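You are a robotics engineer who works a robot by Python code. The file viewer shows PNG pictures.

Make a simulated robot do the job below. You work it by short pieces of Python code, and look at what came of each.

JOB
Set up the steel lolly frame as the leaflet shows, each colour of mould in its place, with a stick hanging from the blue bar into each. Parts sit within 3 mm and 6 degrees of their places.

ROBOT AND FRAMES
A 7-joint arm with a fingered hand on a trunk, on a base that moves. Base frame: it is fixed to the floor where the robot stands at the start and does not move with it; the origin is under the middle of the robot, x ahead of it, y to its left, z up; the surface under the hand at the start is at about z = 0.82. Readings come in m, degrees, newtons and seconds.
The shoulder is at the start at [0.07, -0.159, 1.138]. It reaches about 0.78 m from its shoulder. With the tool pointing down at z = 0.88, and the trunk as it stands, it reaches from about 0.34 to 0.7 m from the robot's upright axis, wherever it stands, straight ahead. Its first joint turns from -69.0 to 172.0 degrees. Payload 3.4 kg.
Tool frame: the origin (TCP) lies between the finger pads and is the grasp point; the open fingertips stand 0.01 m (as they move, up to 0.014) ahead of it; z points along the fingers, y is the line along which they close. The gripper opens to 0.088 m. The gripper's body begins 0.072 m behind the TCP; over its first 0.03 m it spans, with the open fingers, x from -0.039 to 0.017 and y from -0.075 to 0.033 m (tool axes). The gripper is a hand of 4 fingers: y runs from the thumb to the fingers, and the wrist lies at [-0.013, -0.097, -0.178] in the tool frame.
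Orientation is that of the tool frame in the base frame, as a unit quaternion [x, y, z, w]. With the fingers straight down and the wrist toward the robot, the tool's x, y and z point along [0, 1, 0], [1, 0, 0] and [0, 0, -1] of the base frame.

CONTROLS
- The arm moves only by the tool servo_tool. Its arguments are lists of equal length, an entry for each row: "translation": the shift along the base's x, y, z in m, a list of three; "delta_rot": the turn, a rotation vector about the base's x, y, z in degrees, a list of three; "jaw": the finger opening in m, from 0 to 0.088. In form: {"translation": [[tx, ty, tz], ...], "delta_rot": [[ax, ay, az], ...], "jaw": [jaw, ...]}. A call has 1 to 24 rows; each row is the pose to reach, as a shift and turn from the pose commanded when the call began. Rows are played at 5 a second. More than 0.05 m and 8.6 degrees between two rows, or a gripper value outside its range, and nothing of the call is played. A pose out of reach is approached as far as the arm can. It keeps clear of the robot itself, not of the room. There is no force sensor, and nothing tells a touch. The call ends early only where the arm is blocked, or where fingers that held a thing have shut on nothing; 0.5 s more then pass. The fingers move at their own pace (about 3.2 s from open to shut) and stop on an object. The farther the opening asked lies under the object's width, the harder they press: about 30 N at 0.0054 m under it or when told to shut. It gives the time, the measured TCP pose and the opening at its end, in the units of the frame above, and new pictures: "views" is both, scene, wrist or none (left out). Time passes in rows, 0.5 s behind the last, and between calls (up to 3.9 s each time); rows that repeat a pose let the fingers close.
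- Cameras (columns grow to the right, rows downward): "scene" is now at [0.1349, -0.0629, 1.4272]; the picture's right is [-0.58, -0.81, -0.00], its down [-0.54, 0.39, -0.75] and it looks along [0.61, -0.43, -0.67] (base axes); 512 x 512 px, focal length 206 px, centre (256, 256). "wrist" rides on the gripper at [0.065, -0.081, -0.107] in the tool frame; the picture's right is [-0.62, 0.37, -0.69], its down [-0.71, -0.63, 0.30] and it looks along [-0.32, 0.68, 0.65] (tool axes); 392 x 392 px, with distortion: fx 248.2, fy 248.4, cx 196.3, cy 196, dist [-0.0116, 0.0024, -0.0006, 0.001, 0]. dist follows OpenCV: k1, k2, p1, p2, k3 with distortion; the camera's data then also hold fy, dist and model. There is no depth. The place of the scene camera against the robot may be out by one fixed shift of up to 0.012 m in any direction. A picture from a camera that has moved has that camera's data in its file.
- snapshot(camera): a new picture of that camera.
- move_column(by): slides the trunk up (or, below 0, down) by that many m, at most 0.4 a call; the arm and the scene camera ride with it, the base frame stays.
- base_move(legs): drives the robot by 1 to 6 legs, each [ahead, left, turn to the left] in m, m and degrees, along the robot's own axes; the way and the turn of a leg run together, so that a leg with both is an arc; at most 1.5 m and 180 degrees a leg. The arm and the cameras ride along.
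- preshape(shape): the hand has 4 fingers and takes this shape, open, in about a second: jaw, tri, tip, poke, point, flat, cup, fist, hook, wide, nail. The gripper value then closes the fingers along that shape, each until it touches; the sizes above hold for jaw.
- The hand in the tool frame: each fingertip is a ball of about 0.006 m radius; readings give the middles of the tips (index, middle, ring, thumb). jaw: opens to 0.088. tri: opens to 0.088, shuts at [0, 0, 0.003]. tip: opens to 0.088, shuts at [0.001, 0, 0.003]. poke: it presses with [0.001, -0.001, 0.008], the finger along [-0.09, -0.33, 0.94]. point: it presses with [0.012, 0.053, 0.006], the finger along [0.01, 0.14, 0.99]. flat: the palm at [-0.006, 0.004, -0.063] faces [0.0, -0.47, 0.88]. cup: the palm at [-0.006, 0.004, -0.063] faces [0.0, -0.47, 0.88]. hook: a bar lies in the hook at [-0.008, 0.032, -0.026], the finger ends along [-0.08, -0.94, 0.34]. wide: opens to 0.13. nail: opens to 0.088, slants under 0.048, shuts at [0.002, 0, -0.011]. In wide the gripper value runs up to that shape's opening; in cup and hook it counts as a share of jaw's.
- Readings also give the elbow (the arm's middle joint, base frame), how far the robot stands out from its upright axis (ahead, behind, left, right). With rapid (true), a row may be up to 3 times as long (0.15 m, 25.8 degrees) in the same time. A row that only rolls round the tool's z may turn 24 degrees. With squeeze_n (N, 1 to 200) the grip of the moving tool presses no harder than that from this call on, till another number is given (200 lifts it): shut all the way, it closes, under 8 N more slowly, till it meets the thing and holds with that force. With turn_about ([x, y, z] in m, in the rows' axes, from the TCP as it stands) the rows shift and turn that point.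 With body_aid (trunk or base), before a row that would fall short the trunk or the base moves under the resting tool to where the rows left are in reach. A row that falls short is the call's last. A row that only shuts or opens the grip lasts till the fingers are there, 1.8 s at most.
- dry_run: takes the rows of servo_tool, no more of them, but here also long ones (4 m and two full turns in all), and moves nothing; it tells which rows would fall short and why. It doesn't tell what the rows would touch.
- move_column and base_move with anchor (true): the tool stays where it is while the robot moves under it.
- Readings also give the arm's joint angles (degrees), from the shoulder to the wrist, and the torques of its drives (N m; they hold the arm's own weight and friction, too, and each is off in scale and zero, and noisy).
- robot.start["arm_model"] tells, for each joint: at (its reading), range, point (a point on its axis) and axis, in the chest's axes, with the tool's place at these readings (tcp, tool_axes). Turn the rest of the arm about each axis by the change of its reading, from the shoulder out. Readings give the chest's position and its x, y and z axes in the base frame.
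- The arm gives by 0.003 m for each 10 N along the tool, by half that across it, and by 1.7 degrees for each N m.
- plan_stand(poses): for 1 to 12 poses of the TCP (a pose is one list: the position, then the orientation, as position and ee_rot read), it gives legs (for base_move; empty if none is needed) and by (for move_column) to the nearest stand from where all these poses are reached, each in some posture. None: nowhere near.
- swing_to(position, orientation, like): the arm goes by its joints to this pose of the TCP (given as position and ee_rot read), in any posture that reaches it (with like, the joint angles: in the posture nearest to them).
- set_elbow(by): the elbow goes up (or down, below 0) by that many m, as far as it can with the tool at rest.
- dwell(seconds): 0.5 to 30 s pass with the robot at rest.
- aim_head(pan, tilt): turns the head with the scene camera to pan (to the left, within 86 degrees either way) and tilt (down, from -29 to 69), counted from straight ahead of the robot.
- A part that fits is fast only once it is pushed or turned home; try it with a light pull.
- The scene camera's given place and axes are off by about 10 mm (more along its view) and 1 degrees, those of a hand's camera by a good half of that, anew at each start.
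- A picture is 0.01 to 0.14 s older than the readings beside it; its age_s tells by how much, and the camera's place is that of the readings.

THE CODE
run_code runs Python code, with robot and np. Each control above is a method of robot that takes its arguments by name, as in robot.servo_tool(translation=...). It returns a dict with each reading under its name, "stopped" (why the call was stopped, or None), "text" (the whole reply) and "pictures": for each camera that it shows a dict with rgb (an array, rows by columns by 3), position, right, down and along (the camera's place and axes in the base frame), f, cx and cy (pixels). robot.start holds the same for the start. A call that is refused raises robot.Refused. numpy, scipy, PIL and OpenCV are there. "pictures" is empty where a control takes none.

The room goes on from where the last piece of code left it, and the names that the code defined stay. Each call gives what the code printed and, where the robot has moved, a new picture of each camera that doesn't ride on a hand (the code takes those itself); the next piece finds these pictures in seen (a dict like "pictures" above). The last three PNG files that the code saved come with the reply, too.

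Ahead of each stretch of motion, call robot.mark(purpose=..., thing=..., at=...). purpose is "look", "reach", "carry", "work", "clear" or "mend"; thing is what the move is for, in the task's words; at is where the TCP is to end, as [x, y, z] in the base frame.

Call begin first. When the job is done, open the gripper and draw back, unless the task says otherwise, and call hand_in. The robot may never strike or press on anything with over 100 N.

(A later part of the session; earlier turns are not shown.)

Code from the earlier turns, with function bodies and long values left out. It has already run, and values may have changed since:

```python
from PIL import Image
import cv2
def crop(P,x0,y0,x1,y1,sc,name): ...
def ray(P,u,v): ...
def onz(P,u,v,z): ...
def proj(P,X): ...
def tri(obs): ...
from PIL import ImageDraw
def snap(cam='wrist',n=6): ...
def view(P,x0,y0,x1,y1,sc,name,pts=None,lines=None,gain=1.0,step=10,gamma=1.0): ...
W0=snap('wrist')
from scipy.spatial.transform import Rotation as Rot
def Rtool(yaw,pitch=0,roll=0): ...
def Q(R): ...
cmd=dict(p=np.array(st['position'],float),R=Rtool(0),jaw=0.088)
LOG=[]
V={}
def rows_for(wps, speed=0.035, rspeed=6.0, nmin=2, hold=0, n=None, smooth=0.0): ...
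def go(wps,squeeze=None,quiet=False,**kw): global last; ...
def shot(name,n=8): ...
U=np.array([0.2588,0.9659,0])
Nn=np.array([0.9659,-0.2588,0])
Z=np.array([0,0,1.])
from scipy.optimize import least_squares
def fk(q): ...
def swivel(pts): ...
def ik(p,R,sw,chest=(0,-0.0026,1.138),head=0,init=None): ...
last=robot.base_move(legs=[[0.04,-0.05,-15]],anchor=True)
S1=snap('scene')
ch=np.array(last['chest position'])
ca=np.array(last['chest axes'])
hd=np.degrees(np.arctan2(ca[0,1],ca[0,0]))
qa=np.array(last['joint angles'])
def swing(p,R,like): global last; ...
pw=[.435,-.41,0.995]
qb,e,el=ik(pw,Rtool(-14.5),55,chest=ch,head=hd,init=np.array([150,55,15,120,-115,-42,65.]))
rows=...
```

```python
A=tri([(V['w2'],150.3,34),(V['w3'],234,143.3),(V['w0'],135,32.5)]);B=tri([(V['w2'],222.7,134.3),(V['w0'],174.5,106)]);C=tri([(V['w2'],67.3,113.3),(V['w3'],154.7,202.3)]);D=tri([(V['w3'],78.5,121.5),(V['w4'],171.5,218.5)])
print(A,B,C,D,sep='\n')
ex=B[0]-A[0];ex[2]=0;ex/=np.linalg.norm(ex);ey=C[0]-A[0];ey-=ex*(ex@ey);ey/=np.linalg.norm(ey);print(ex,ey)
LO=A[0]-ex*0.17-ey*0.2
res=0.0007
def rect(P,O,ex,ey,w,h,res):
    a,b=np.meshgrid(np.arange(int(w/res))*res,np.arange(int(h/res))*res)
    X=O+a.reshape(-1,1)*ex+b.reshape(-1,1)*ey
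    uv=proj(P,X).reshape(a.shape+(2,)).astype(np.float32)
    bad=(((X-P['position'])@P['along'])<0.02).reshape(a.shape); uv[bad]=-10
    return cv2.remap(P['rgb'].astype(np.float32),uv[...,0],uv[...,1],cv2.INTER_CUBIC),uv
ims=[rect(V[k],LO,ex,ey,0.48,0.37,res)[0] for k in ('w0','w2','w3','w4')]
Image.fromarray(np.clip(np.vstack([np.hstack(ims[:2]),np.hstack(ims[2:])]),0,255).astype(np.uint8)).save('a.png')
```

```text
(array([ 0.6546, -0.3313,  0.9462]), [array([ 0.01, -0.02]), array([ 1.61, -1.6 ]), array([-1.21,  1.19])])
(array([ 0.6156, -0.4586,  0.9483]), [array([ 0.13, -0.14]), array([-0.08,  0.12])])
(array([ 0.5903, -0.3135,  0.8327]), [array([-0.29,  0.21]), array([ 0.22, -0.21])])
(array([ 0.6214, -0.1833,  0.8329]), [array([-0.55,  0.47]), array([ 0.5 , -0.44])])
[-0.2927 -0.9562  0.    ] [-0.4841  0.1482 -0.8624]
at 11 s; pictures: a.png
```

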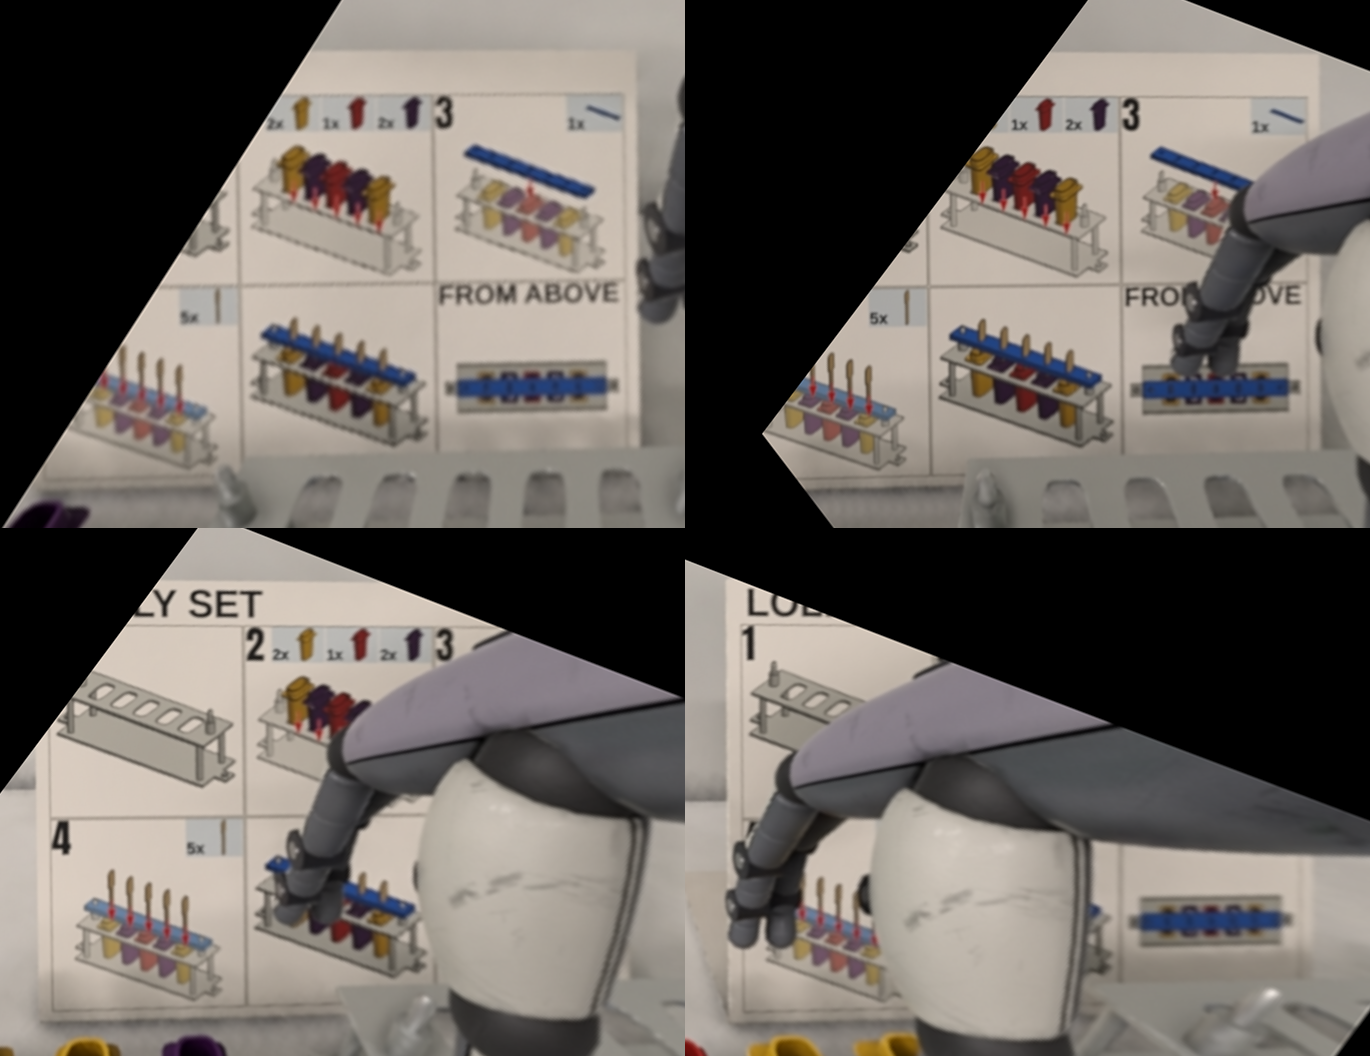

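```python
HM=np.zeros((392,392),np.uint8)
cv2.fillPoly(HM,[np.array([(192,192),(205,172),(240,158),(280,154),(300,151),(345,165),(392,186),(392,392),(368,392),(325,305),(250,337),(200,350),(150,360),(125,352),(128,315),(160,290),(200,280),(222,255),(235,232),(222,222),(205,216)],np.int32)],1)
def campose(P): return np.array(P['position'],float),np.array([P['right'],P['down'],P['along']],float).T
def orth(R): return Rot.from_matrix(R).as_matrix()
def withpose(P,c,R):
    p=dict(P);p['position']=c;p['right'],p['down'],p['along']=R.T;return p
def rectm(P,pl,hm=None):
    im,uv=rect(P,*pl,0.48,0.37,res)
    m=cv2.remap((1-(HM if hm is None else hm)).astype(np.float32),uv[...,0],uv[...,1],cv2.INTER_LINEAR)>0.99
    m&=(uv.min(-1)>2)&(uv.max(-1)<389)
    return im,m,uv
def subpix(r):
    _,mx,_,(x,y)=cv2.minMaxLoc(r)
    if x<1 or y<1 or x>=r.shape[1]-1 or y>=r.shape[0]-1: return None
    g=np.array([r[y,x+1]-r[y,x-1],r[y+1,x]-r[y-1,x]])/2
    H=np.array([[r[y,x+1]+r[y,x-1]-2*r[y,x],(r[y+1,x+1]+r[y-1,x-1]-r[y+1,x-1]-r[y-1,x+1])/4],[0,r[y+1,x]+r[y-1,x]-2*r[y,x]]]);H[1,0]=H[0,1]
    ev=np.linalg.eigvalsh(-H)
    if ev[0]<0.004 or ev[0]/ev[1]<0.12: return None
    d=-np.linalg.solve(H,g)
    if abs(d).max()>1: return None
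    return x+d[0],y+d[1],mx
def match(a,ma,b,mb,h=13,s=12,thr=0.92):
    ga=cv2.GaussianBlur(a.mean(-1),(0,0),0.8);gb=cv2.GaussianBlur(b.mean(-1),(0,0),0.8)
    m=cv2.erode((ma&mb).astype(np.uint8),np.ones((2*h+3,2*h+3),np.uint8)); m[:h+s+1]=0;m[-h-s-1:]=0;m[:,:h+s+1]=0;m[:,-h-s-1:]=0
    pts=cv2.goodFeaturesToTrack(ga,400,0.004,12,mask=m,blockSize=7)
    out=[]
    if pts is None: return np.zeros((0,4))
    for x,y in pts[:,0].astype(int):
        r=cv2.matchTemplate(gb[y-h-s:y+h+s+1,x-h-s:x+h+s+1],ga[y-h:y+h+1,x-h:x+h+1],cv2.TM_CCOEFF_NORMED)
        q=subpix(r)
        if q and q[2]>thr: out.append((x,y,x+q[0]-s,y+q[1]-s))
    return np.array(out).reshape(-1,4)
LM=np.zeros((int(.37/res),int(.48/res)),bool);LM[52:492,40:637]=1;LM[445:,205:]=0
def allmatch(VV,pl):
    R={k:rectm(P,pl) for k,P in VV.items()};ks=list(VV);out=[]
    for i,a in enumerate(ks):
        for b in ks[i+1:]:
            m=match(R[a][0],R[a][1]&LM,R[b][0],R[b][1]&LM)
            if len(m):
                f=lambda xy:pl[0]+xy[:,:1]*res*pl[1]+xy[:,1:]*res*pl[2]
                out.append((a,b,proj(VV[a],f(m[:,:2])),proj(VV[b],f(m[:,2:]))))
    return out
KK=np.array([[W0['f'],0,W0['cx']],[0,W0['fy'],W0['cy']],[0,0,1]])
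def und(uv):
    x=cv2.undistortPoints(np.asarray(uv,float).reshape(-1,1,2),KK,np.array(W0['dist'],float))[:,0];return np.c_[x,np.ones(len(x))]
keys=['w0','w1','w2','w3','w4']
MT=allmatch({k:V[k] for k in keys},(LO,ex,ey)); print([(a,b,len(u)) for a,b,u,v in MT])
def tcpread(P): return np.array(P['r']['position']),Rot.from_quat(P['r']['ee_rot']).as_matrix()
ct0=np.mean([tcpread(V[k])[1].T@(V[k]['position']-tcpread(V[k])[0]) for k in keys],0)
Rct0=Rot.from_matrix([tcpread(V[k])[1].T@orth(campose(V[k])[1]) for k in keys]).mean().as_matrix()
def prior(P,src):
    if src=='cam': c,R=campose(P);return c,orth(R)
    p,R=tcpread(P);return p+R@ct0,R@Rct0
def BA(src,keys,MT,sp=0.001,sr=0.15):
    MU=[(a,b,und(u),und(v)) for a,b,u,v in MT];pr={k:prior(V[k],src) for k in keys}
    def unpack(x):
        dR=Rot.from_rotvec(x[:3],degrees=True).as_matrix()
        n=np.array([np.cos(x[3])*np.cos(x[4]),np.sin(x[3])*np.cos(x[4]),np.sin(x[4])]);d=x[5]
        ps={k:(pr[k][0]+x[6+6*i:9+6*i]*sp,Rot.from_rotvec(x[9+6*i:12+6*i]*sr,degrees=True).as_matrix()@pr[k][1]@dR) for i,k in enumerate(keys)}
        return n,d,ps
    def f(x):
        n,d,ps=unpack(x);r=[x[6:]]
        for a,b,u,v in MU:
            c,R=ps[a];D=u@R.T;X=c+D*((d-c@n)/(D@n))[:,None];Y=(X-ps[b][0])@ps[b][1]
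            r.append(((Y[:,:2]/Y[:,2:]-v[:,:2])*248/0.3).ravel())
        return np.concatenate(r)
    n0=np.cross(ex,ey);x0=np.r_[0,0,0,np.arctan2(n0[1],n0[0]),np.arcsin(n0[2]),n0@LO,np.zeros(6*len(keys))]
    s=least_squares(f,x0,loss='soft_l1',x_scale='jac')
    cov=np.linalg.inv(s.jac.T@s.jac)
    print(src,'cost',s.cost,'rms px',np.sqrt(np.mean(s.fun[6*len(keys):]**2))*0.3,'dR',s.x[:3],'+-',np.sqrt(np.diag(cov))[:3],'plane',np.degrees(s.x[3:5]),s.x[5]);print((s.x[6:].reshape(-1,6)*np.r_[[sp*1000]*3,[sr]*3]).round(2))
    return unpack(s.x)
for src in('cam','tcp'): out=BA(src,keys,MT)
```

```text
[('w0', 'w1', 227), ('w0', 'w2', 144), ('w0', 'w3', 62), ('w0', 'w4', 30), ('w1', 'w2', 153), ('w1', 'w3', 59), ('w1', 'w4', 25), ('w2', 'w3', 46), ('w2', 'w4', 11), ('w3', 'w4', 8)]
cam cost 59.198090301715396 rms px 0.08607320591485115 dR [-0.0837  0.0972 -0.5416] +- [0.3721 0.4394 0.2024] plane [-14.6933 -30.0121] 0.1438025860070086
[[ 0.3  -0.42 -0.23  0.07  0.01 -0.  ]
 [-0.26  0.03 -0.1  -0.04 -0.08 -0.03]
 [-0.11  0.38  0.9   0.05  0.07  0.04]
 [-0.14  0.21  0.06 -0.06 -0.05 -0.04]
 [ 0.21 -0.21 -0.44 -0.    0.04  0.03]]
tcp cost 60.023871155223986 rms px 0.08617841119304188 dR [-0.1134  0.0539 -0.4277] +- [0.3649 0.4253 0.2104] plane [-14.723  -30.0496] 0.14365596225530733
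[[-0.58 -0.12  1.44 -0.04  0.03 -0.08]
 [ 0.39  0.09 -0.32 -0.02 -0.05 -0.05]
 [ 0.04  0.09 -0.89 -0.02  0.    0.04]
 [ 0.41  0.21 -0.16  0.04 -0.02  0.05]
 [-0.31 -0.29  0.33  0.04  0.02  0.03]]
at 11 s; pictures: none, as the robot has not moved
```

```python
from scipy.ndimage import map_coordinates
def samp(im,uv):
    uv=np.asarray(uv);return np.stack([map_coordinates(im[...,c],[uv[...,1],uv[...,0]],order=3,mode='nearest') for c in range(3)],-1)
def fitcirc(P,c,r,a0,a1):
    c=np.array(c,float)
    for it in range(3):
        an=np.radians(np.linspace(a0,a1,24));d=np.c_[np.cos(an),np.sin(an)];t=np.linspace(-2.5,2.5,51)
        g=samp(P['rgb'],c+d[:,None]*(r+t)[None,:,None]).mean(-1);gd=np.gradient(g,axis=1)
        E=c+d*(r+t[gd.argmax(1)])[:,None]
        s=least_squares(lambda x:np.linalg.norm(E-x[:2],axis=1)-x[2],[*c,r],loss='soft_l1',f_scale=0.2);c=s.x[:2];r=s.x[2]
    return c,r,np.abs(s.fun).mean()
Pt=withpose(W0,ct0,Rct0)
print(ct0,Rct0)
for k,i,c,a0,a1 in [('w0',0,(210.5,190.5),70,270),('w0',1,(221.5,204.5),60,210),('w0',2,(236,215.7),70,270),('w0b',0,(208,188),70,250),('w0b',1,(220,202),60,210),('w4',0,(204.5,195),70,270),('w4',1,(217,209),100,250)]:
    cc,r,e=fitcirc(V[k],c,7,a0,a1);t=np.array(V[k]['r']['fingertips'][i]);pp=proj(Pt,t)[0]
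    print(k,i,t,cc,round(r,2),round(e,2),'pred',pp,'d',cc-pp,'r mm',r/248*((t-ct0)@Rct0[:,2])*1000)
view(V['w4'],0,130,230,320,5,'a.png',gain=1.3,gamma=0.7)
view(V['w3'],0,70,150,280,6,'b.png',gain=1.3,gamma=0.7)
```

```text
[ 0.0645 -0.081  -0.1065] [[-0.621  -0.7137 -0.3242]
 [ 0.3681 -0.6306  0.6832]
 [-0.692   0.3049  0.6543]]
w0 0 [0.0054 0.0491 0.002 ] [210.8243 190.3489] 7.49 0.3 pred [209.5048 186.5592] d [1.3195 3.7897] r mm 5.409321915486185
w0 1 [-0.0088  0.0497  0.0032] [221.9387 204.3357] 7.59 0.04 pred [220.116  200.4603] d [1.8227 3.8754] r mm 5.657892441990576
w0 2 [-0.0231  0.0497 -0.0006] [236.1216 215.9867] 7.23 0.09 pred [235.122 212.424] d [0.9996 3.5627] r mm 5.452083612112333
w0b 0 [0.0076 0.0494 0.0016] [209.1949 188.393 ] 7.68 0.12 pred [208.1986 183.8964] d [0.9962 4.4966] r mm 5.519911232417261
w0b 1 [-0.007   0.0504  0.0036] [220.3816 202.6354] 7.49 0.07 pred [218.5701 198.3024] d [1.8115 4.333 ] r mm 5.58752193603743
w4 0 [0.0068 0.0427 0.0032] [205.1406 194.967 ] 7.83 0.09 pred [204.0551 191.1735] d [1.0855 3.7935] r mm 5.525595803769015
w4 1 [-0.0068  0.0414  0.0026] [216.7749 210.0519] 7.53 0.09 pred [215.6019 205.6834] d [1.173  4.3684] r mm 5.40516748576246
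at 11 s; pictures: a.png, b.png
```

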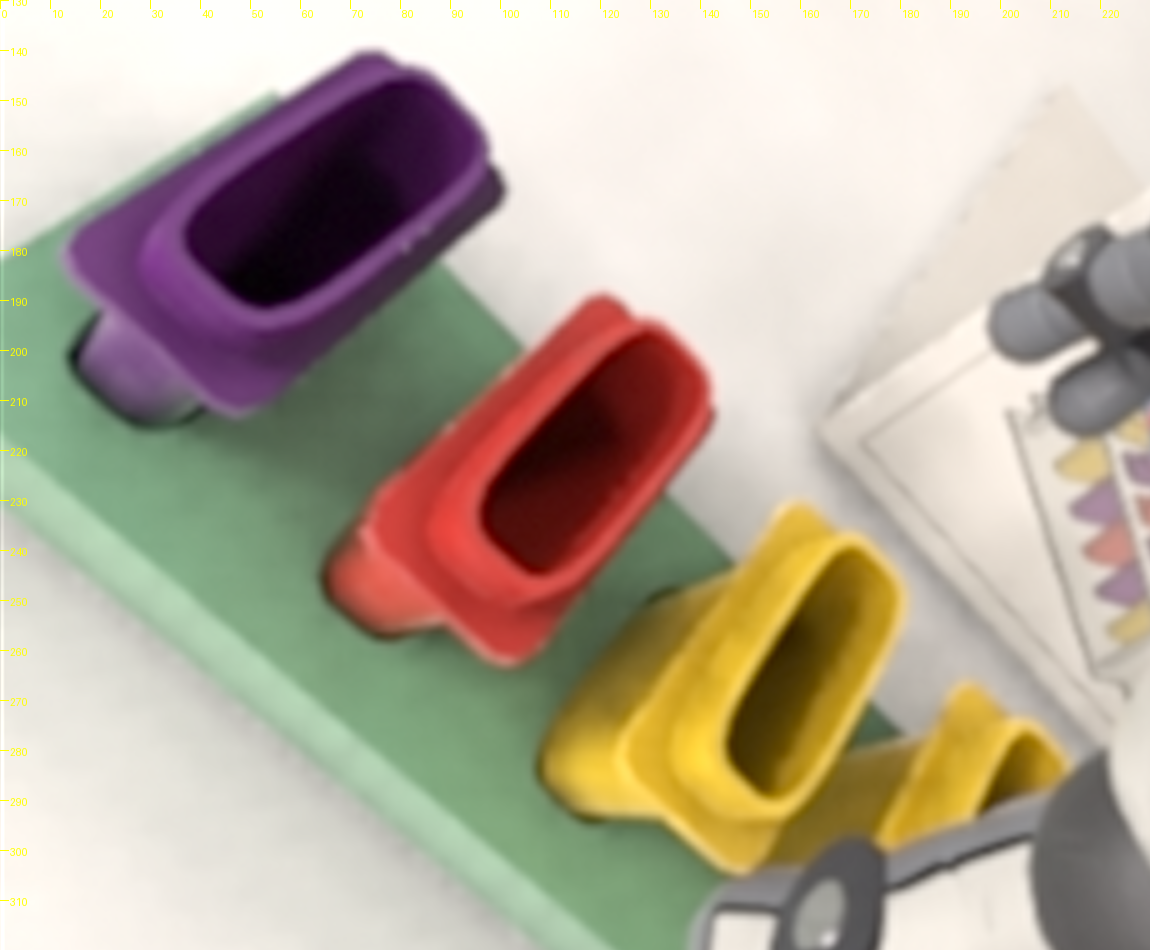

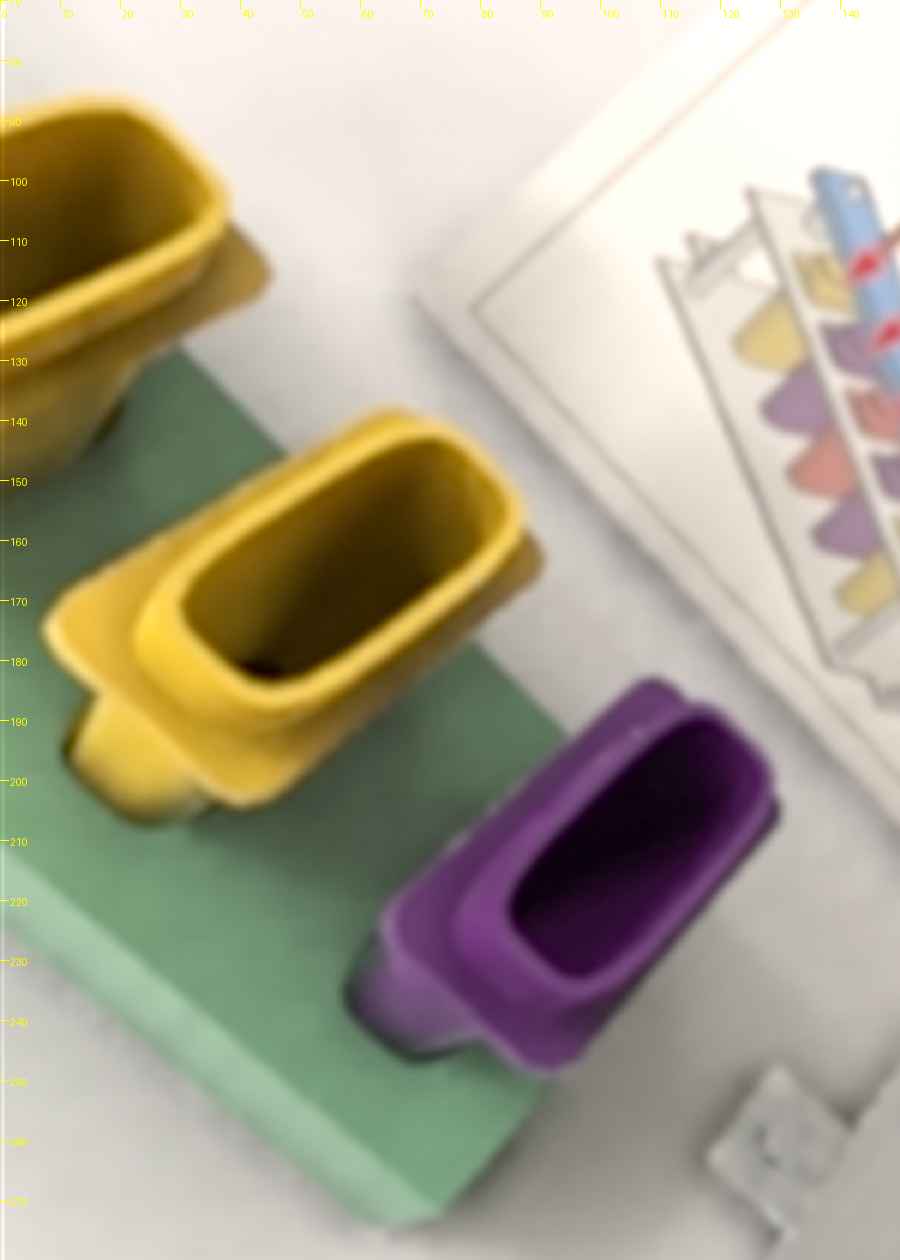

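```python
def tcpest(P):
    p1,R1=tcpread(P);c,Rc=campose(P);R2=orth(Rc)@Rct0.T
    R=Rot.from_matrix([R1,R2]).mean().as_matrix()
    return (p1+c-R@ct0)/2,R
CAL=dict(c=ct0+Rct0@np.array([-0.001,-0.0029,0.001]),R=Rct0@Rot.from_rotvec([-.1,.07,-.48],degrees=True).as_matrix())
POSE={}
def cam(k):
    p,R=POSE[k] if k in POSE else tcpest(V[k])
    return withpose(V[k],p+R@CAL['c'],R@CAL['R'])
def ortho(P,u0,u1,n0,n1,z,res=0.0003,gain=1.3,gamma=0.8,curves=None):
    im,_=rect(P,u1*U+n1*Nn+z*Z,-U,-Nn,u1-u0,n1-n0,res)
    im=Image.fromarray(np.clip(255*(np.clip(im,0,255)*gain/255)**gamma,0,255).astype(np.uint8));d=ImageDraw.Draw(im)
    for u in np.arange(np.ceil(u0*50),u1*50)/50: x=(u1-u)/res;d.line([(x,0),(x,8)],fill='red');d.text((x+2,8),'%.0f'%(u*1000),fill='red')
    for n in np.arange(np.ceil(n0*100),n1*100)/100: y=(n1-n)/res;d.line([(0,y),(8,y)],fill='red');d.text((10,y-4),'%.0f'%(n*1000),fill='red')
    for c in curves or []:
        for X in c: x,y=(u1-X@U)/res,(n1-X@Nn)/res;d.point((x,y),fill=(0,255,0))
    return np.array(im)
Image.fromarray(np.vstack([ortho(cam(k),-0.13,0.15,0.51,0.61,0.91) for k in('w3','w4')])).save('a.png')
Image.fromarray(np.vstack([ortho(cam(k),-0.48,-0.16,0.52,0.635,0.892,gamma=1.2) for k in('w0','w2','w3')])).save('b.png')
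Image.fromarray(np.vstack([ortho(cam(k),-0.46,-0.15,0.45,0.52,0.828) for k in('w0','w2','w3')])).save('c.png')
```

```text
at 11 s; pictures: a.png, b.png, c.png
```

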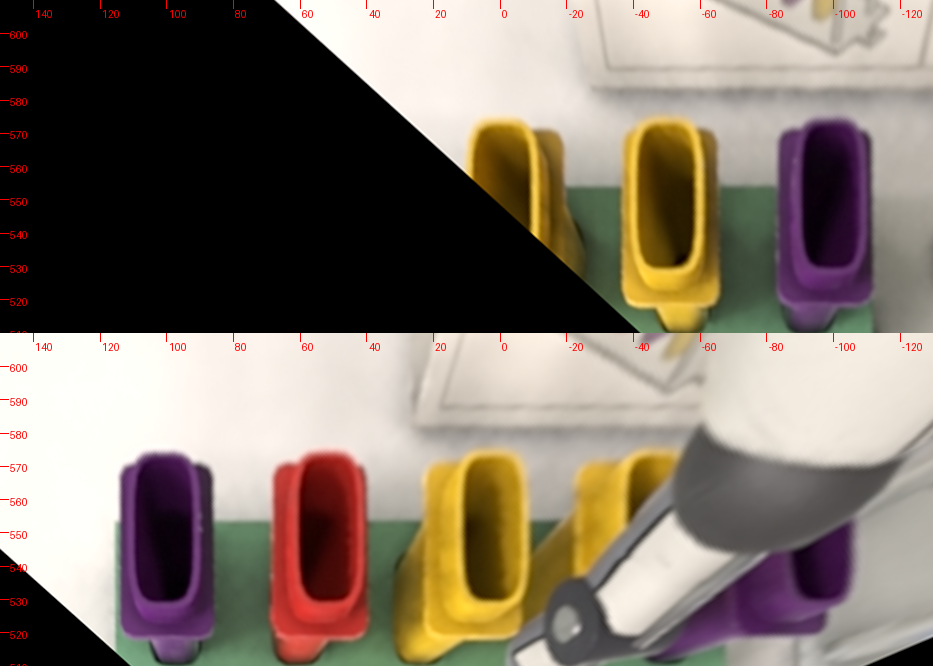

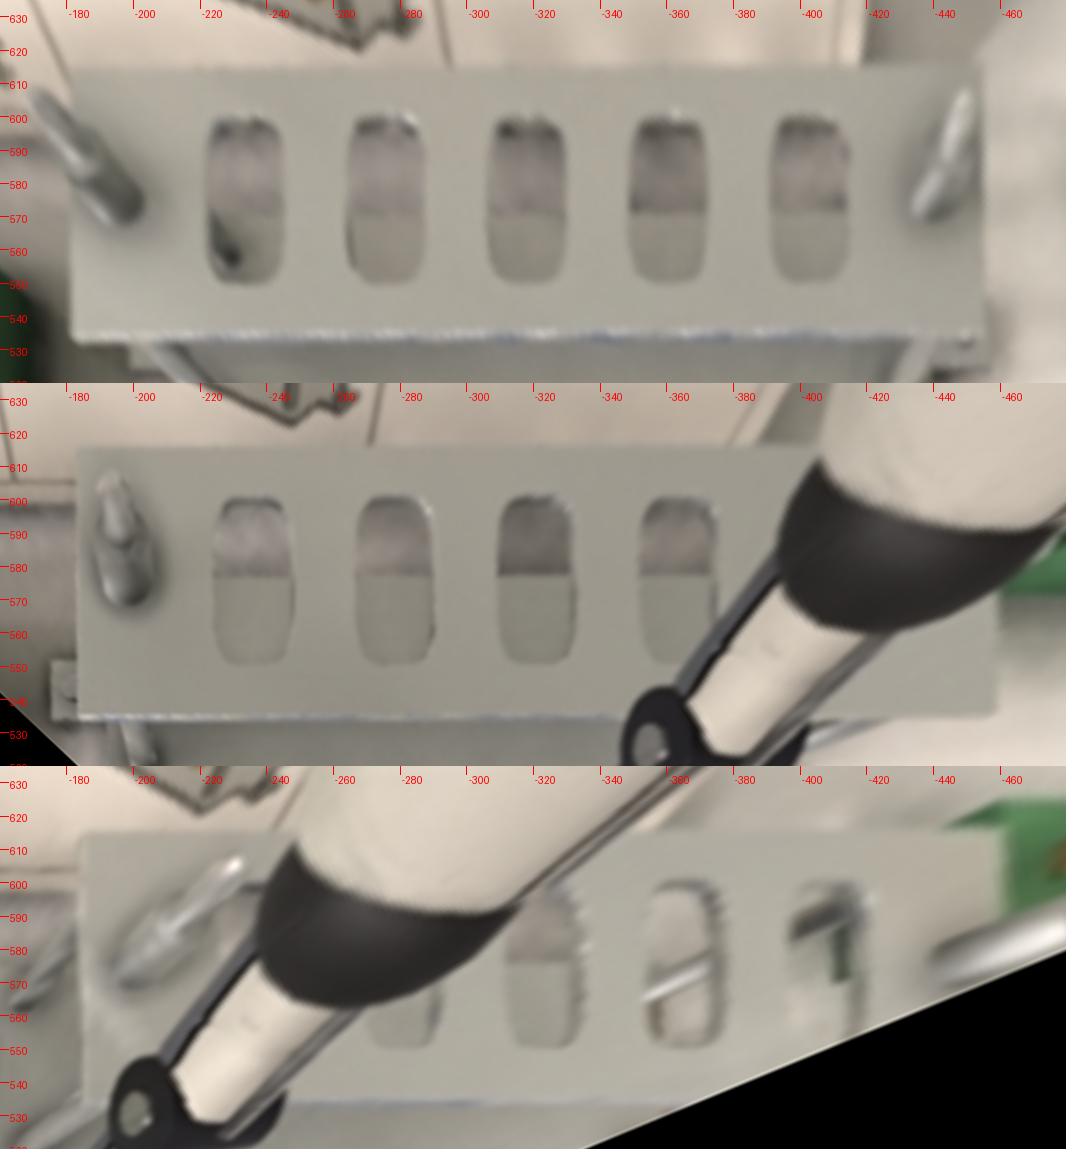

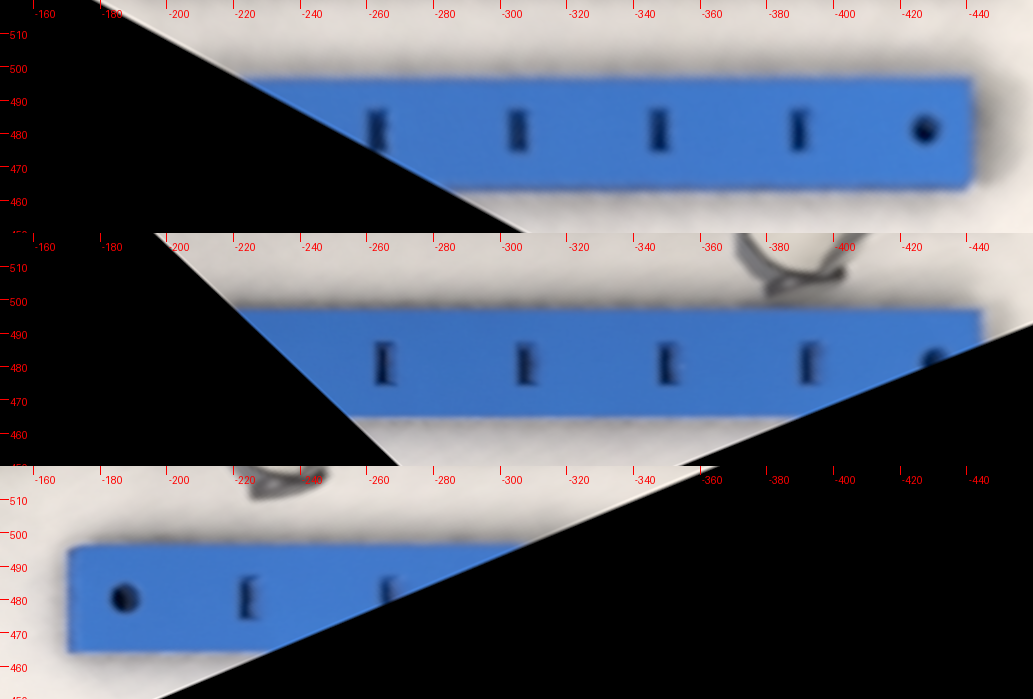

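```python
TB=np.array([U,Nn,Z]).T   # (u,n,z)->base
def T(u,n,z): return TB@np.array([u,n,z])
def sup(a,b,e,N=28,t0=0,t1=360):
    t=np.radians(np.linspace(t0,t1,N,endpoint=False)+(t1-t0)/N/2)
    def f(t):
        c,s=np.cos(t),np.sin(t);r=(abs(c)**e+abs(s)**e)**(-1/e);return np.c_[a*c*r,b*s*r,0*t]
    return f(t),f(t+0.01)
def line(p,q,N=12):
    p=np.array(p,float);q=np.array(q,float);t=np.linspace(0.08,0.92,N)[:,None];return p+t*(q-p),p+(t+0.005)*(q-p)
def place(c,u,n,z,yaw=0,off=(0,0,0),tu=0,tn=0):
    R=Rot.from_rotvec(U*tu+Nn*tn+Z*yaw,degrees=True).as_matrix()@TB
    return tuple(((x+np.array(off))@R.T+T(u,n,z))/1000 for x in c)
PAR=dict(fu=-318,fn=574,fz=895,fyaw=0,pitch=42,ha=12,hb=25,he=4,fL=135,fW=40,bu=-306.5,bn=480.5,bz=829,byaw=0,bL=135,bW=16,bh=120,br=4.5,sa=2.7,sb=6.4,mz=910.5,ma=8.5,mb=21.5,me=4,
   **{f'mu{i}':u for i,u in enumerate([100.5,51,1,-49,-99])},**{f'mn{i}':551.5 for i in range(5)},**{f'my{i}':0 for i in range(5)})
def curves(p):
    C={}
    F=lambda c,off=(0,0,0):place(c,p['fu'],p['fn'],p['fz'],p['fyaw'],off)
    Bq=lambda c,off=(0,0,0):place(c,p['bu'],p['bn'],p['bz'],p['byaw'],off)
    for i in range(5):
        C[f'H{i}']=F(sup(p['ha'],p['hb'],p['he']),((2-i)*p['pitch'],0,0))
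        C[f'M{i}']=place(sup(p['ma'],p['mb'],p['me'],40),p[f'mu{i}'],p[f'mn{i}'],p['mz'],p[f'my{i}'])
        C[f'S{i}']=Bq(sup(p['sa'],p['sb'],12,16),((2-i)*p['pitch'],0,0))
    C['Fb']=F(line((p['fL'],p['fW'],0),(-p['fL'],p['fW'],0),30))
    C['Fl']=F(line((p['fL'],-p['fW'],0),(p['fL'],p['fW'],0)))
    C['Fr']=F(line((-p['fL'],p['fW'],0),(-p['fL'],-p['fW'],0)))
    C['Bb']=Bq(line((p['bL'],p['bW'],0),(-p['bL'],p['bW'],0),30))
    C['Br']=Bq(line((-p['bL'],p['bW'],0),(-p['bL'],-p['bW'],0),6))
    C['BhL']=Bq(sup(p['br'],p['br'],2,16),(p['bh'],0,0));C['BhR']=Bq(sup(p['br'],p['br'],2,16),(-p['bh'],0,0))
    return C
def edges(P,c,rng=2.5,thr=2.0,hm=None,sign=0):
    a=proj(P,c[0]);b=proj(P,c[1]);t=b-a;t/=np.linalg.norm(t,axis=1)[:,None];nn=np.c_[t[:,1],-t[:,0]]
    ok=(a.min(1)>3)&(a.max(1)<388)&((c[0]-P['position'])@P['along']>0.02)
    ai=np.clip(a.round().astype(int),0,391);ok&=(HM if hm is None else hm)[ai[:,1],ai[:,0]]==0
    s=np.linspace(-rng,rng,int(rng*20)+1);g=samp(P['rgb'],a[:,None]+nn[:,None]*s[None,:,None])
    gd=np.gradient(g,s,axis=1); gd=np.linalg.norm(gd,axis=-1) if not sign else gd.sum(-1)*sign/1.73
    j=gd.argmax(1);ok&=(j>0)&(j<len(s)-1)&(gd.max(1)>thr)
    idx=np.where(ok)[0];return idx,(a+nn*s[j][:,None])[idx],nn[idx]
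Hs=[f'H{i}' for i in range(5)];Ss=[f'S{i}' for i in range(5)]
VIS={'w0':Hs+Ss+['Fb','Fl','Bb','Br','BhR'],'w1':Hs+Ss+['Fb','Fl','Bb','Br','BhR'],'w2':Hs+['Fb','Fl','Fr','Bb','Br','BhR'],'w3':['H2','H3','Fb','Fr','Bb','BhL','M2','M3','M4'],'w4':['M0','M1','M2','M3','M4']}
TIPS=[]
for k,i,c,a0,a1 in [('w0',1,(221.5,204.5),60,210),('w0',2,(236,215.7),70,270),('w0b',0,(208,188),70,250),('w0b',1,(220,202),60,210),('w4',0,(204.5,195),70,270),('w4',1,(217,209),100,250)]:
    TIPS.append((np.array(V[k]['r']['fingertips'][i]),fitcirc(V[k],c,7,a0,a1)[0]))
LP=np.array([np.radians(-14.7),np.radians(-30),0.1437])
def bigBA(keys,MT,VIS,rng=2.5,sp=0.0005,sr=0.08,extra=None,fixed=()):
    global LP
    C=curves(PAR);E=[(k,nm,*edges(cam(k),C[nm],rng,hm=V[k].get('hm'))) for k in keys for nm in VIS.get(k,[])]
    MU=[(a,b,und(u[::max(1,len(u)//40)]),und(v[::max(1,len(u)//40)])) for a,b,u,v in MT];pr={k:tcpest(V[k]) for k in keys};pn=[k for k in PAR if k not in fixed];p0=np.array([PAR[k] for k in pn],float);nk=len(keys)
    tp=np.array([t for t,_ in TIPS]);tu=np.array([u for _,u in TIPS])
    def unpack(x):
        cal=dict(R=Rct0@Rot.from_rotvec(x[:3],degrees=True).as_matrix(),c=ct0+Rct0@x[3:6]/1000)
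        y=x[9:9+6*nk].reshape(-1,6)
        ps={k:(pr[k][0]+y[i,:3]*sp,Rot.from_rotvec(y[i,3:]*sr,degrees=True).as_matrix()@pr[k][1]) for i,k in enumerate(keys)}
        return cal,x[6:9],ps,{**PAR,**dict(zip(pn,x[9+6*nk:]))}
    def f(x):
        cal,lp,ps,par=unpack(x);n=np.array([np.cos(lp[0])*np.cos(lp[1]),np.sin(lp[0])*np.cos(lp[1]),np.sin(lp[1])]);d=lp[2]
        cs={k:(p+R@cal['c'],R@cal['R']) for k,(p,R) in ps.items()}
        r=[x[9:9+6*nk],x[:3]/0.5,x[3:6]/[4,4,6],(x[9+6*nk:]-p0)/20]
        r.append(((proj(withpose(W0,cal['c'],cal['R']),tp)-tu)/0.35).ravel())
        rob=[]
        for a,b,u,v in MU:
            c,R=cs[a];D=u@R.T;X=c+D*((d-c@n)/(D@n))[:,None];Y=(X-cs[b][0])@cs[b][1]
            rob.append(((Y[:,:2]/Y[:,2:]-v[:,:2])*248/0.2).ravel())
        C=curves(par);Pk={k:withpose(W0,*cs[k]) for k in keys}
        for k,nm,idx,e,nn in E:
            if len(idx): rob.append(((proj(Pk[k],C[nm][0][idx])-e)*nn).sum(1)/0.4)
        rob=np.concatenate(rob);r.append(np.sign(rob)*np.sqrt(np.log1p(rob**2)))
        if extra: r.append(extra(cal,ps,par))
        return np.concatenate(r)
    x0=np.r_[Rot.from_matrix(Rct0.T@CAL['R']).as_rotvec(degrees=True),Rct0.T@(CAL['c']-ct0)*1000,LP,np.zeros(6*nk),p0]
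    for i,k in enumerate(keys):
        if k in POSE: x0[9+6*i:15+6*i]=np.r_[(POSE[k][0]-pr[k][0])/sp,Rot.from_matrix(POSE[k][1]@pr[k][1].T).as_rotvec(degrees=True)/sr]
    s=least_squares(f,x0,x_scale='jac',max_nfev=25)
    sd=np.sqrt(np.diag(np.linalg.inv(s.jac.T@s.jac)));cal,LP,ps,par=unpack(s.x);CAL.update(cal);POSE.update(ps);PAR.update(par)
    print('cost',round(s.cost,1),len(s.fun),'dR',s.x[:3],sd[:3],'dc',s.x[3:6],sd[3:6],'leaf',np.degrees(LP[:2]),LP[2])
    return s,sd,pn
def report(s,sd,pn,keys):
    nk=len(keys)
    for k,y in zip(keys,s.x[9:9+6*nk].reshape(-1,6)): print(k,(y*np.r_[[.5]*3,[.08]*3]).round(2),'vs cmd (u,n,z)',(TB.T@(POSE[k][0]-V[k]['cmd']['p'])*1000).round(2))
    print({k:f'{PAR[k]:.2f}+-{e:.2f}' for k,e in zip(pn,sd[9+6*nk:])})
import time;t=time.time()
for rg in (3,2,1.5): o=bigBA(keys,MT,VIS,rg)
report(*o,keys);print(time.time()-t)
C=curves(PAR)
Image.fromarray(np.vstack([ortho(cam(k),-0.13,0.15,0.51,0.61,PAR['mz']/1000,curves=[C[f'M{i}'][0] for i in range(5)]) for k in('w3','w4')])).save('a.png')
Image.fromarray(np.vstack([ortho(cam(k),-0.48,-0.16,0.52,0.635,PAR['fz']/1000,gamma=1.2,curves=[C[h][0] for h in Hs]) for k in('w0','w2','w3')])).save('b.png')
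```

```text
cost 292.3 1894 dR [-0.0245  0.2401 -0.347 ] [0.1309 0.1237 0.0709] dc [-1.802  -2.9613 -0.5586] [0.437  0.4324 1.6655] leaf [-14.8002 -29.827 ] 0.1482928727782737
cost 232.6 1898 dR [-0.0706  0.2154 -0.3573] [0.1294 0.1206 0.0706] dc [-1.717  -3.1022 -0.4767] [0.4278 0.4275 1.6644] leaf [-14.8363 -29.8718] 0.147585211841917
cost 205.3 1896 dR [-0.0763  0.2088 -0.3597] [0.1284 0.12   0.0707] dc [-1.6947 -3.1191 -0.4598] [0.4257 0.4246 1.6641] leaf [-14.8376 -29.8796] 0.14743206220483188
w0 [-0.08 -0.4   0.28 -0.    0.03 -0.02] vs cmd (u,n,z) [-0.15 -0.34  1.23]
w1 [ 0.25 -0.01 -0.36 -0.05 -0.04 -0.03] vs cmd (u,n,z) [ 0.66 -1.6   1.57]
w2 [-0.42  0.41  0.14  0.03  0.05  0.05] vs cmd (u,n,z) [-0.56  0.42  0.18]
w3 [ 0.1   0.3   0.08  0.01 -0.04 -0.  ] vs cmd (u,n,z) [0.81 0.42 1.57]
w4 [ 0.15 -0.3  -0.14 -0.01 -0.    0.01] vs cmd (u,n,z) [1.34 1.01 1.04]
{'fu': '-318.27+-0.56', 'fn': '572.63+-1.20', 'fz': '895.75+-0.93', 'fyaw': '0.02+-0.10', 'pitch': '41.99+-0.07', 'ha': '11.76+-0.06', 'hb': '24.71+-0.09', 'he': '3.71+-0.10', 'fL': '136.14+-0.22', 'fW': '40.26+-0.14', 'bu': '-305.54+-0.58', 'bn': '479.55+-1.29', 'bz': '832.27+-0.94', 'byaw': '-0.00+-0.10', 'bL': '135.42+-0.27', 'bW': '15.82+-0.08', 'bh': '121.14+-0.20', 'br': '4.01+-0.07', 'sa': '2.57+-0.08', 'sb': '6.23+-0.07', 'mz': '908.35+-1.00', 'ma': '8.87+-0.04', 'mb': '22.64+-0.08', 'me': '3.94+-0.11', 'mu0': '101.87+-0.85', 'mu1': '51.83+-0.79', 'mu2': '1.78+-0.75', 'mu3': '-48.17+-0.71', 'mu4': '-98.30+-0.68', 'mn0': '552.74+-1.26', 'mn1': '552.77+-1.23', 'mn2': '551.56+-1.22', 'mn3': '552.80+-1.21', 'mn4': '552.95+-1.20', 'my0': '0.14+-0.36', 'my1': '-0.08+-0.41', 'my2': '0.39+-0.44', 'my3': '0.18+-0.39', 'my4': '0.15+-0.44'}
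19.241536855697632
at 11 s; pictures: a.png, b.png
```

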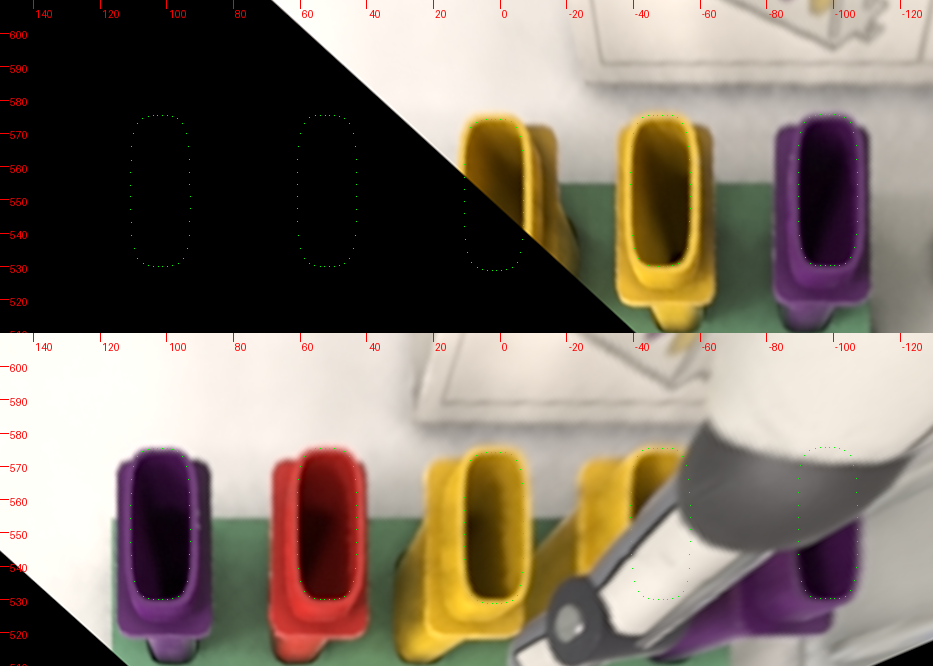

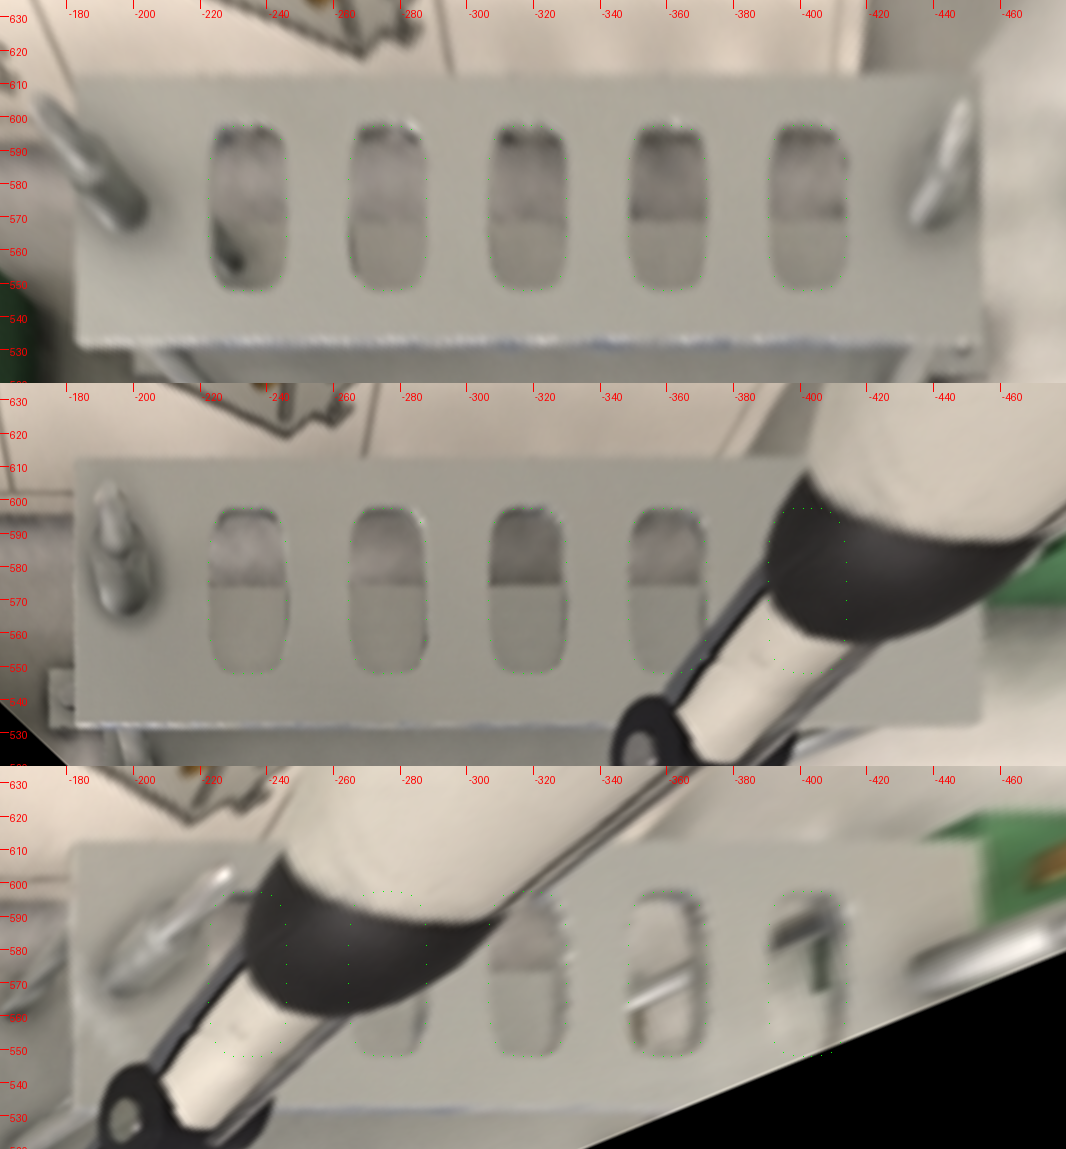

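```python
R15=Rtool(-15)
def Tm(u,n,z): return T(u,n,z)/1000
def unz(p): return TB.T@np.array(p)*1000
g=Tm(0.8,551.3,906.7)
robot.mark(purpose='reach',thing='yellow mould',at=g.tolist())
go([(Tm(0.8,551.3,935),R15,0.066),(g,R15,0.066)],speed=0.018,smooth=0.7)
shot('w5');print(unz(tcpest(V['w5'])[0]),last['fingertips'])
def tipsw(k):
    p,R=POSE[k] if k in POSE else tcpest(V[k]);return p+np.array(V[k]['r']['fingertips'])@R.T
P5=cam('w5')
def loop(P,c): x=proj(P,c[0]);return np.vstack([x,x[:1]])
view(P5,100,170,260,350,6,'a.png',gain=1.3,gamma=0.8,pts=proj(P5,tipsw('w5')),lines=[loop(P5,place(sup(10.7,23.5,4,40),1.8,552,908.35))])
```

```text
t 12.4 n 5 pos [0.5344, -0.1405, 0.906] err mm [ 1.7  1.4 -0.7] rot [-0.05  0.25  0.14] open 0.0645 stopped None
   q [126.1, 3.2, 40.3, 104.9, -107.9, -42.8, 109.7] tau [10.76, 2.11, 4.1, -2.56, -0.3, -0.1, 0.07]
w5 cam in tool [ 0.0645 -0.0813 -0.1059] [-0.3248  0.6839  0.6535]
[  2.58   552.3926 905.7511] [[0.0071, 0.0396, 0.003], [-0.0083, 0.039, 0.0031], [-0.021, -0.006, -0.0455], [0.0005, -0.0402, 0.0015]]
at 12 s; pictures: scene, a.png
```

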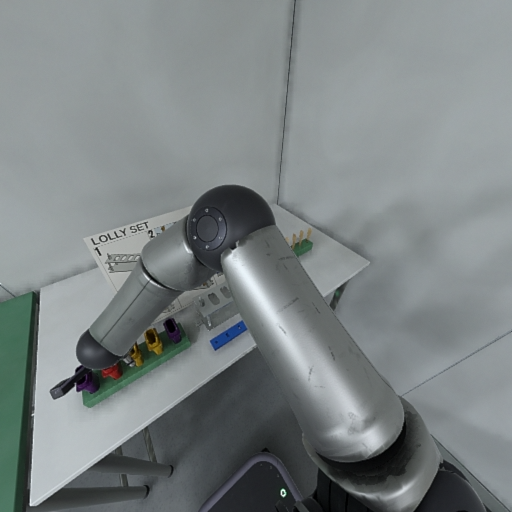

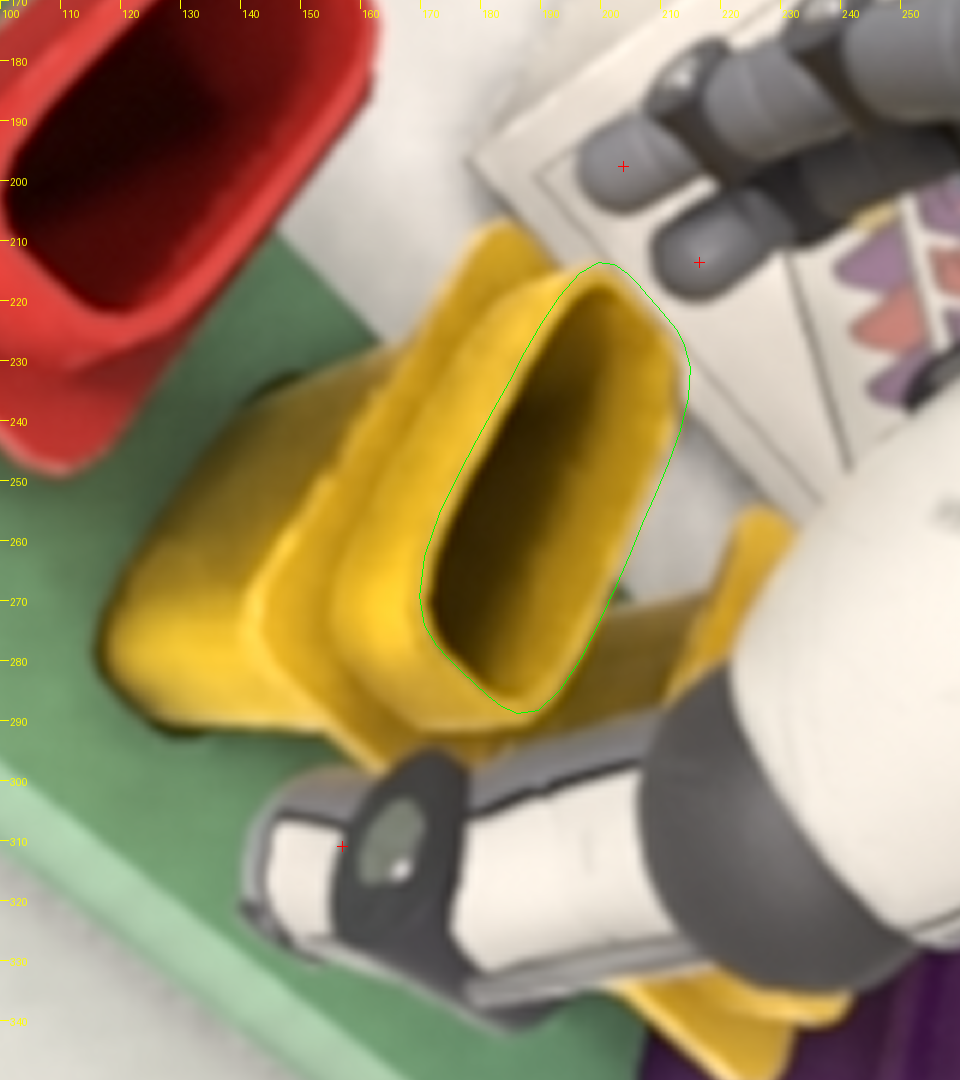

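```python
def grip(j,squeeze=None,n=1):
    global last
    kw=dict(translation=[[0,0,0]]*n,delta_rot=[[0,0,0]]*n,jaw=[j]*n)
    if squeeze: kw['squeeze_n']=squeeze
    last=robot.servo_tool(**kw);cmd['jaw']=j;LOG.append((dict(cmd),last))
    print('t',last['time_s'],'unz',unz(last['position']).round(1),'open',last['opening'],'stopped',last['stopped'],last['fingertips'],last['joint torques'])
grip(0.0,10)
shot('w6');P6=cam('w6')
view(P6,100,170,260,350,6,'a.png',gain=1.3,gamma=0.8,pts=proj(P6,tipsw('w6')),lines=[loop(P6,place(sup(10.7,23.5,4,40),1.8,552,908.35))])
print(last['text'])
```

```text
t 14.3 unz [  2.6 552.3 906.1] open 0.0408 stopped None [[0.0073, 0.0262, 0.003], [-0.0084, 0.0277, 0.0034], [-0.0214, -0.0059, -0.0509], [-0.0006, -0.0261, 0.0022]] [11.17, 2.49, 4.16, -2.76, -0.26, -0.08, 0.04]
w6 cam in tool [ 0.0645 -0.0813 -0.1058] [-0.3247  0.6837  0.6536]
time_s: 14.3
position: [0.5342, -0.1404, 0.9061]
ee_rot: [0.793, 0.61, -0.002, -0.001]
opening: 0.0408
shape: tri
fingertips: [[0.0073, 0.0262, 0.003], [-0.0084, 0.0277, 0.0034], [-0.0214, -0.0059, -0.0509], [-0.0006, -0.0261, 0.0022]]
joint angles: [126.1, 3.2, 40.3, 104.9, -107.8, -42.8, 109.7]
joint torques: [11.17, 2.49, 4.16, -2.76, -0.26, -0.08, 0.04]
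elbow: [0.2911, -0.2868, 1.2858]
joints allow a turn about the tool's z of: [130.0, -170.0]
trunk travel left (down, up): [-0.76, 0.08]
robot x, y, heading: [0.0316, -0.0555, -15.0]
stands out: [0.563, 0.234, 0.255, 0.247]
chest position: [0.0338, -0.0534, 1.1364]
chest axes: [[0.9656, -0.2599, -0.0007], [0.2599, 0.9656, 0.0005], [0.0005, -0.0007, 1.0]]
head pan, tilt: [-35.5, 41.6]
at 14 s; pictures: scene, a.png
```

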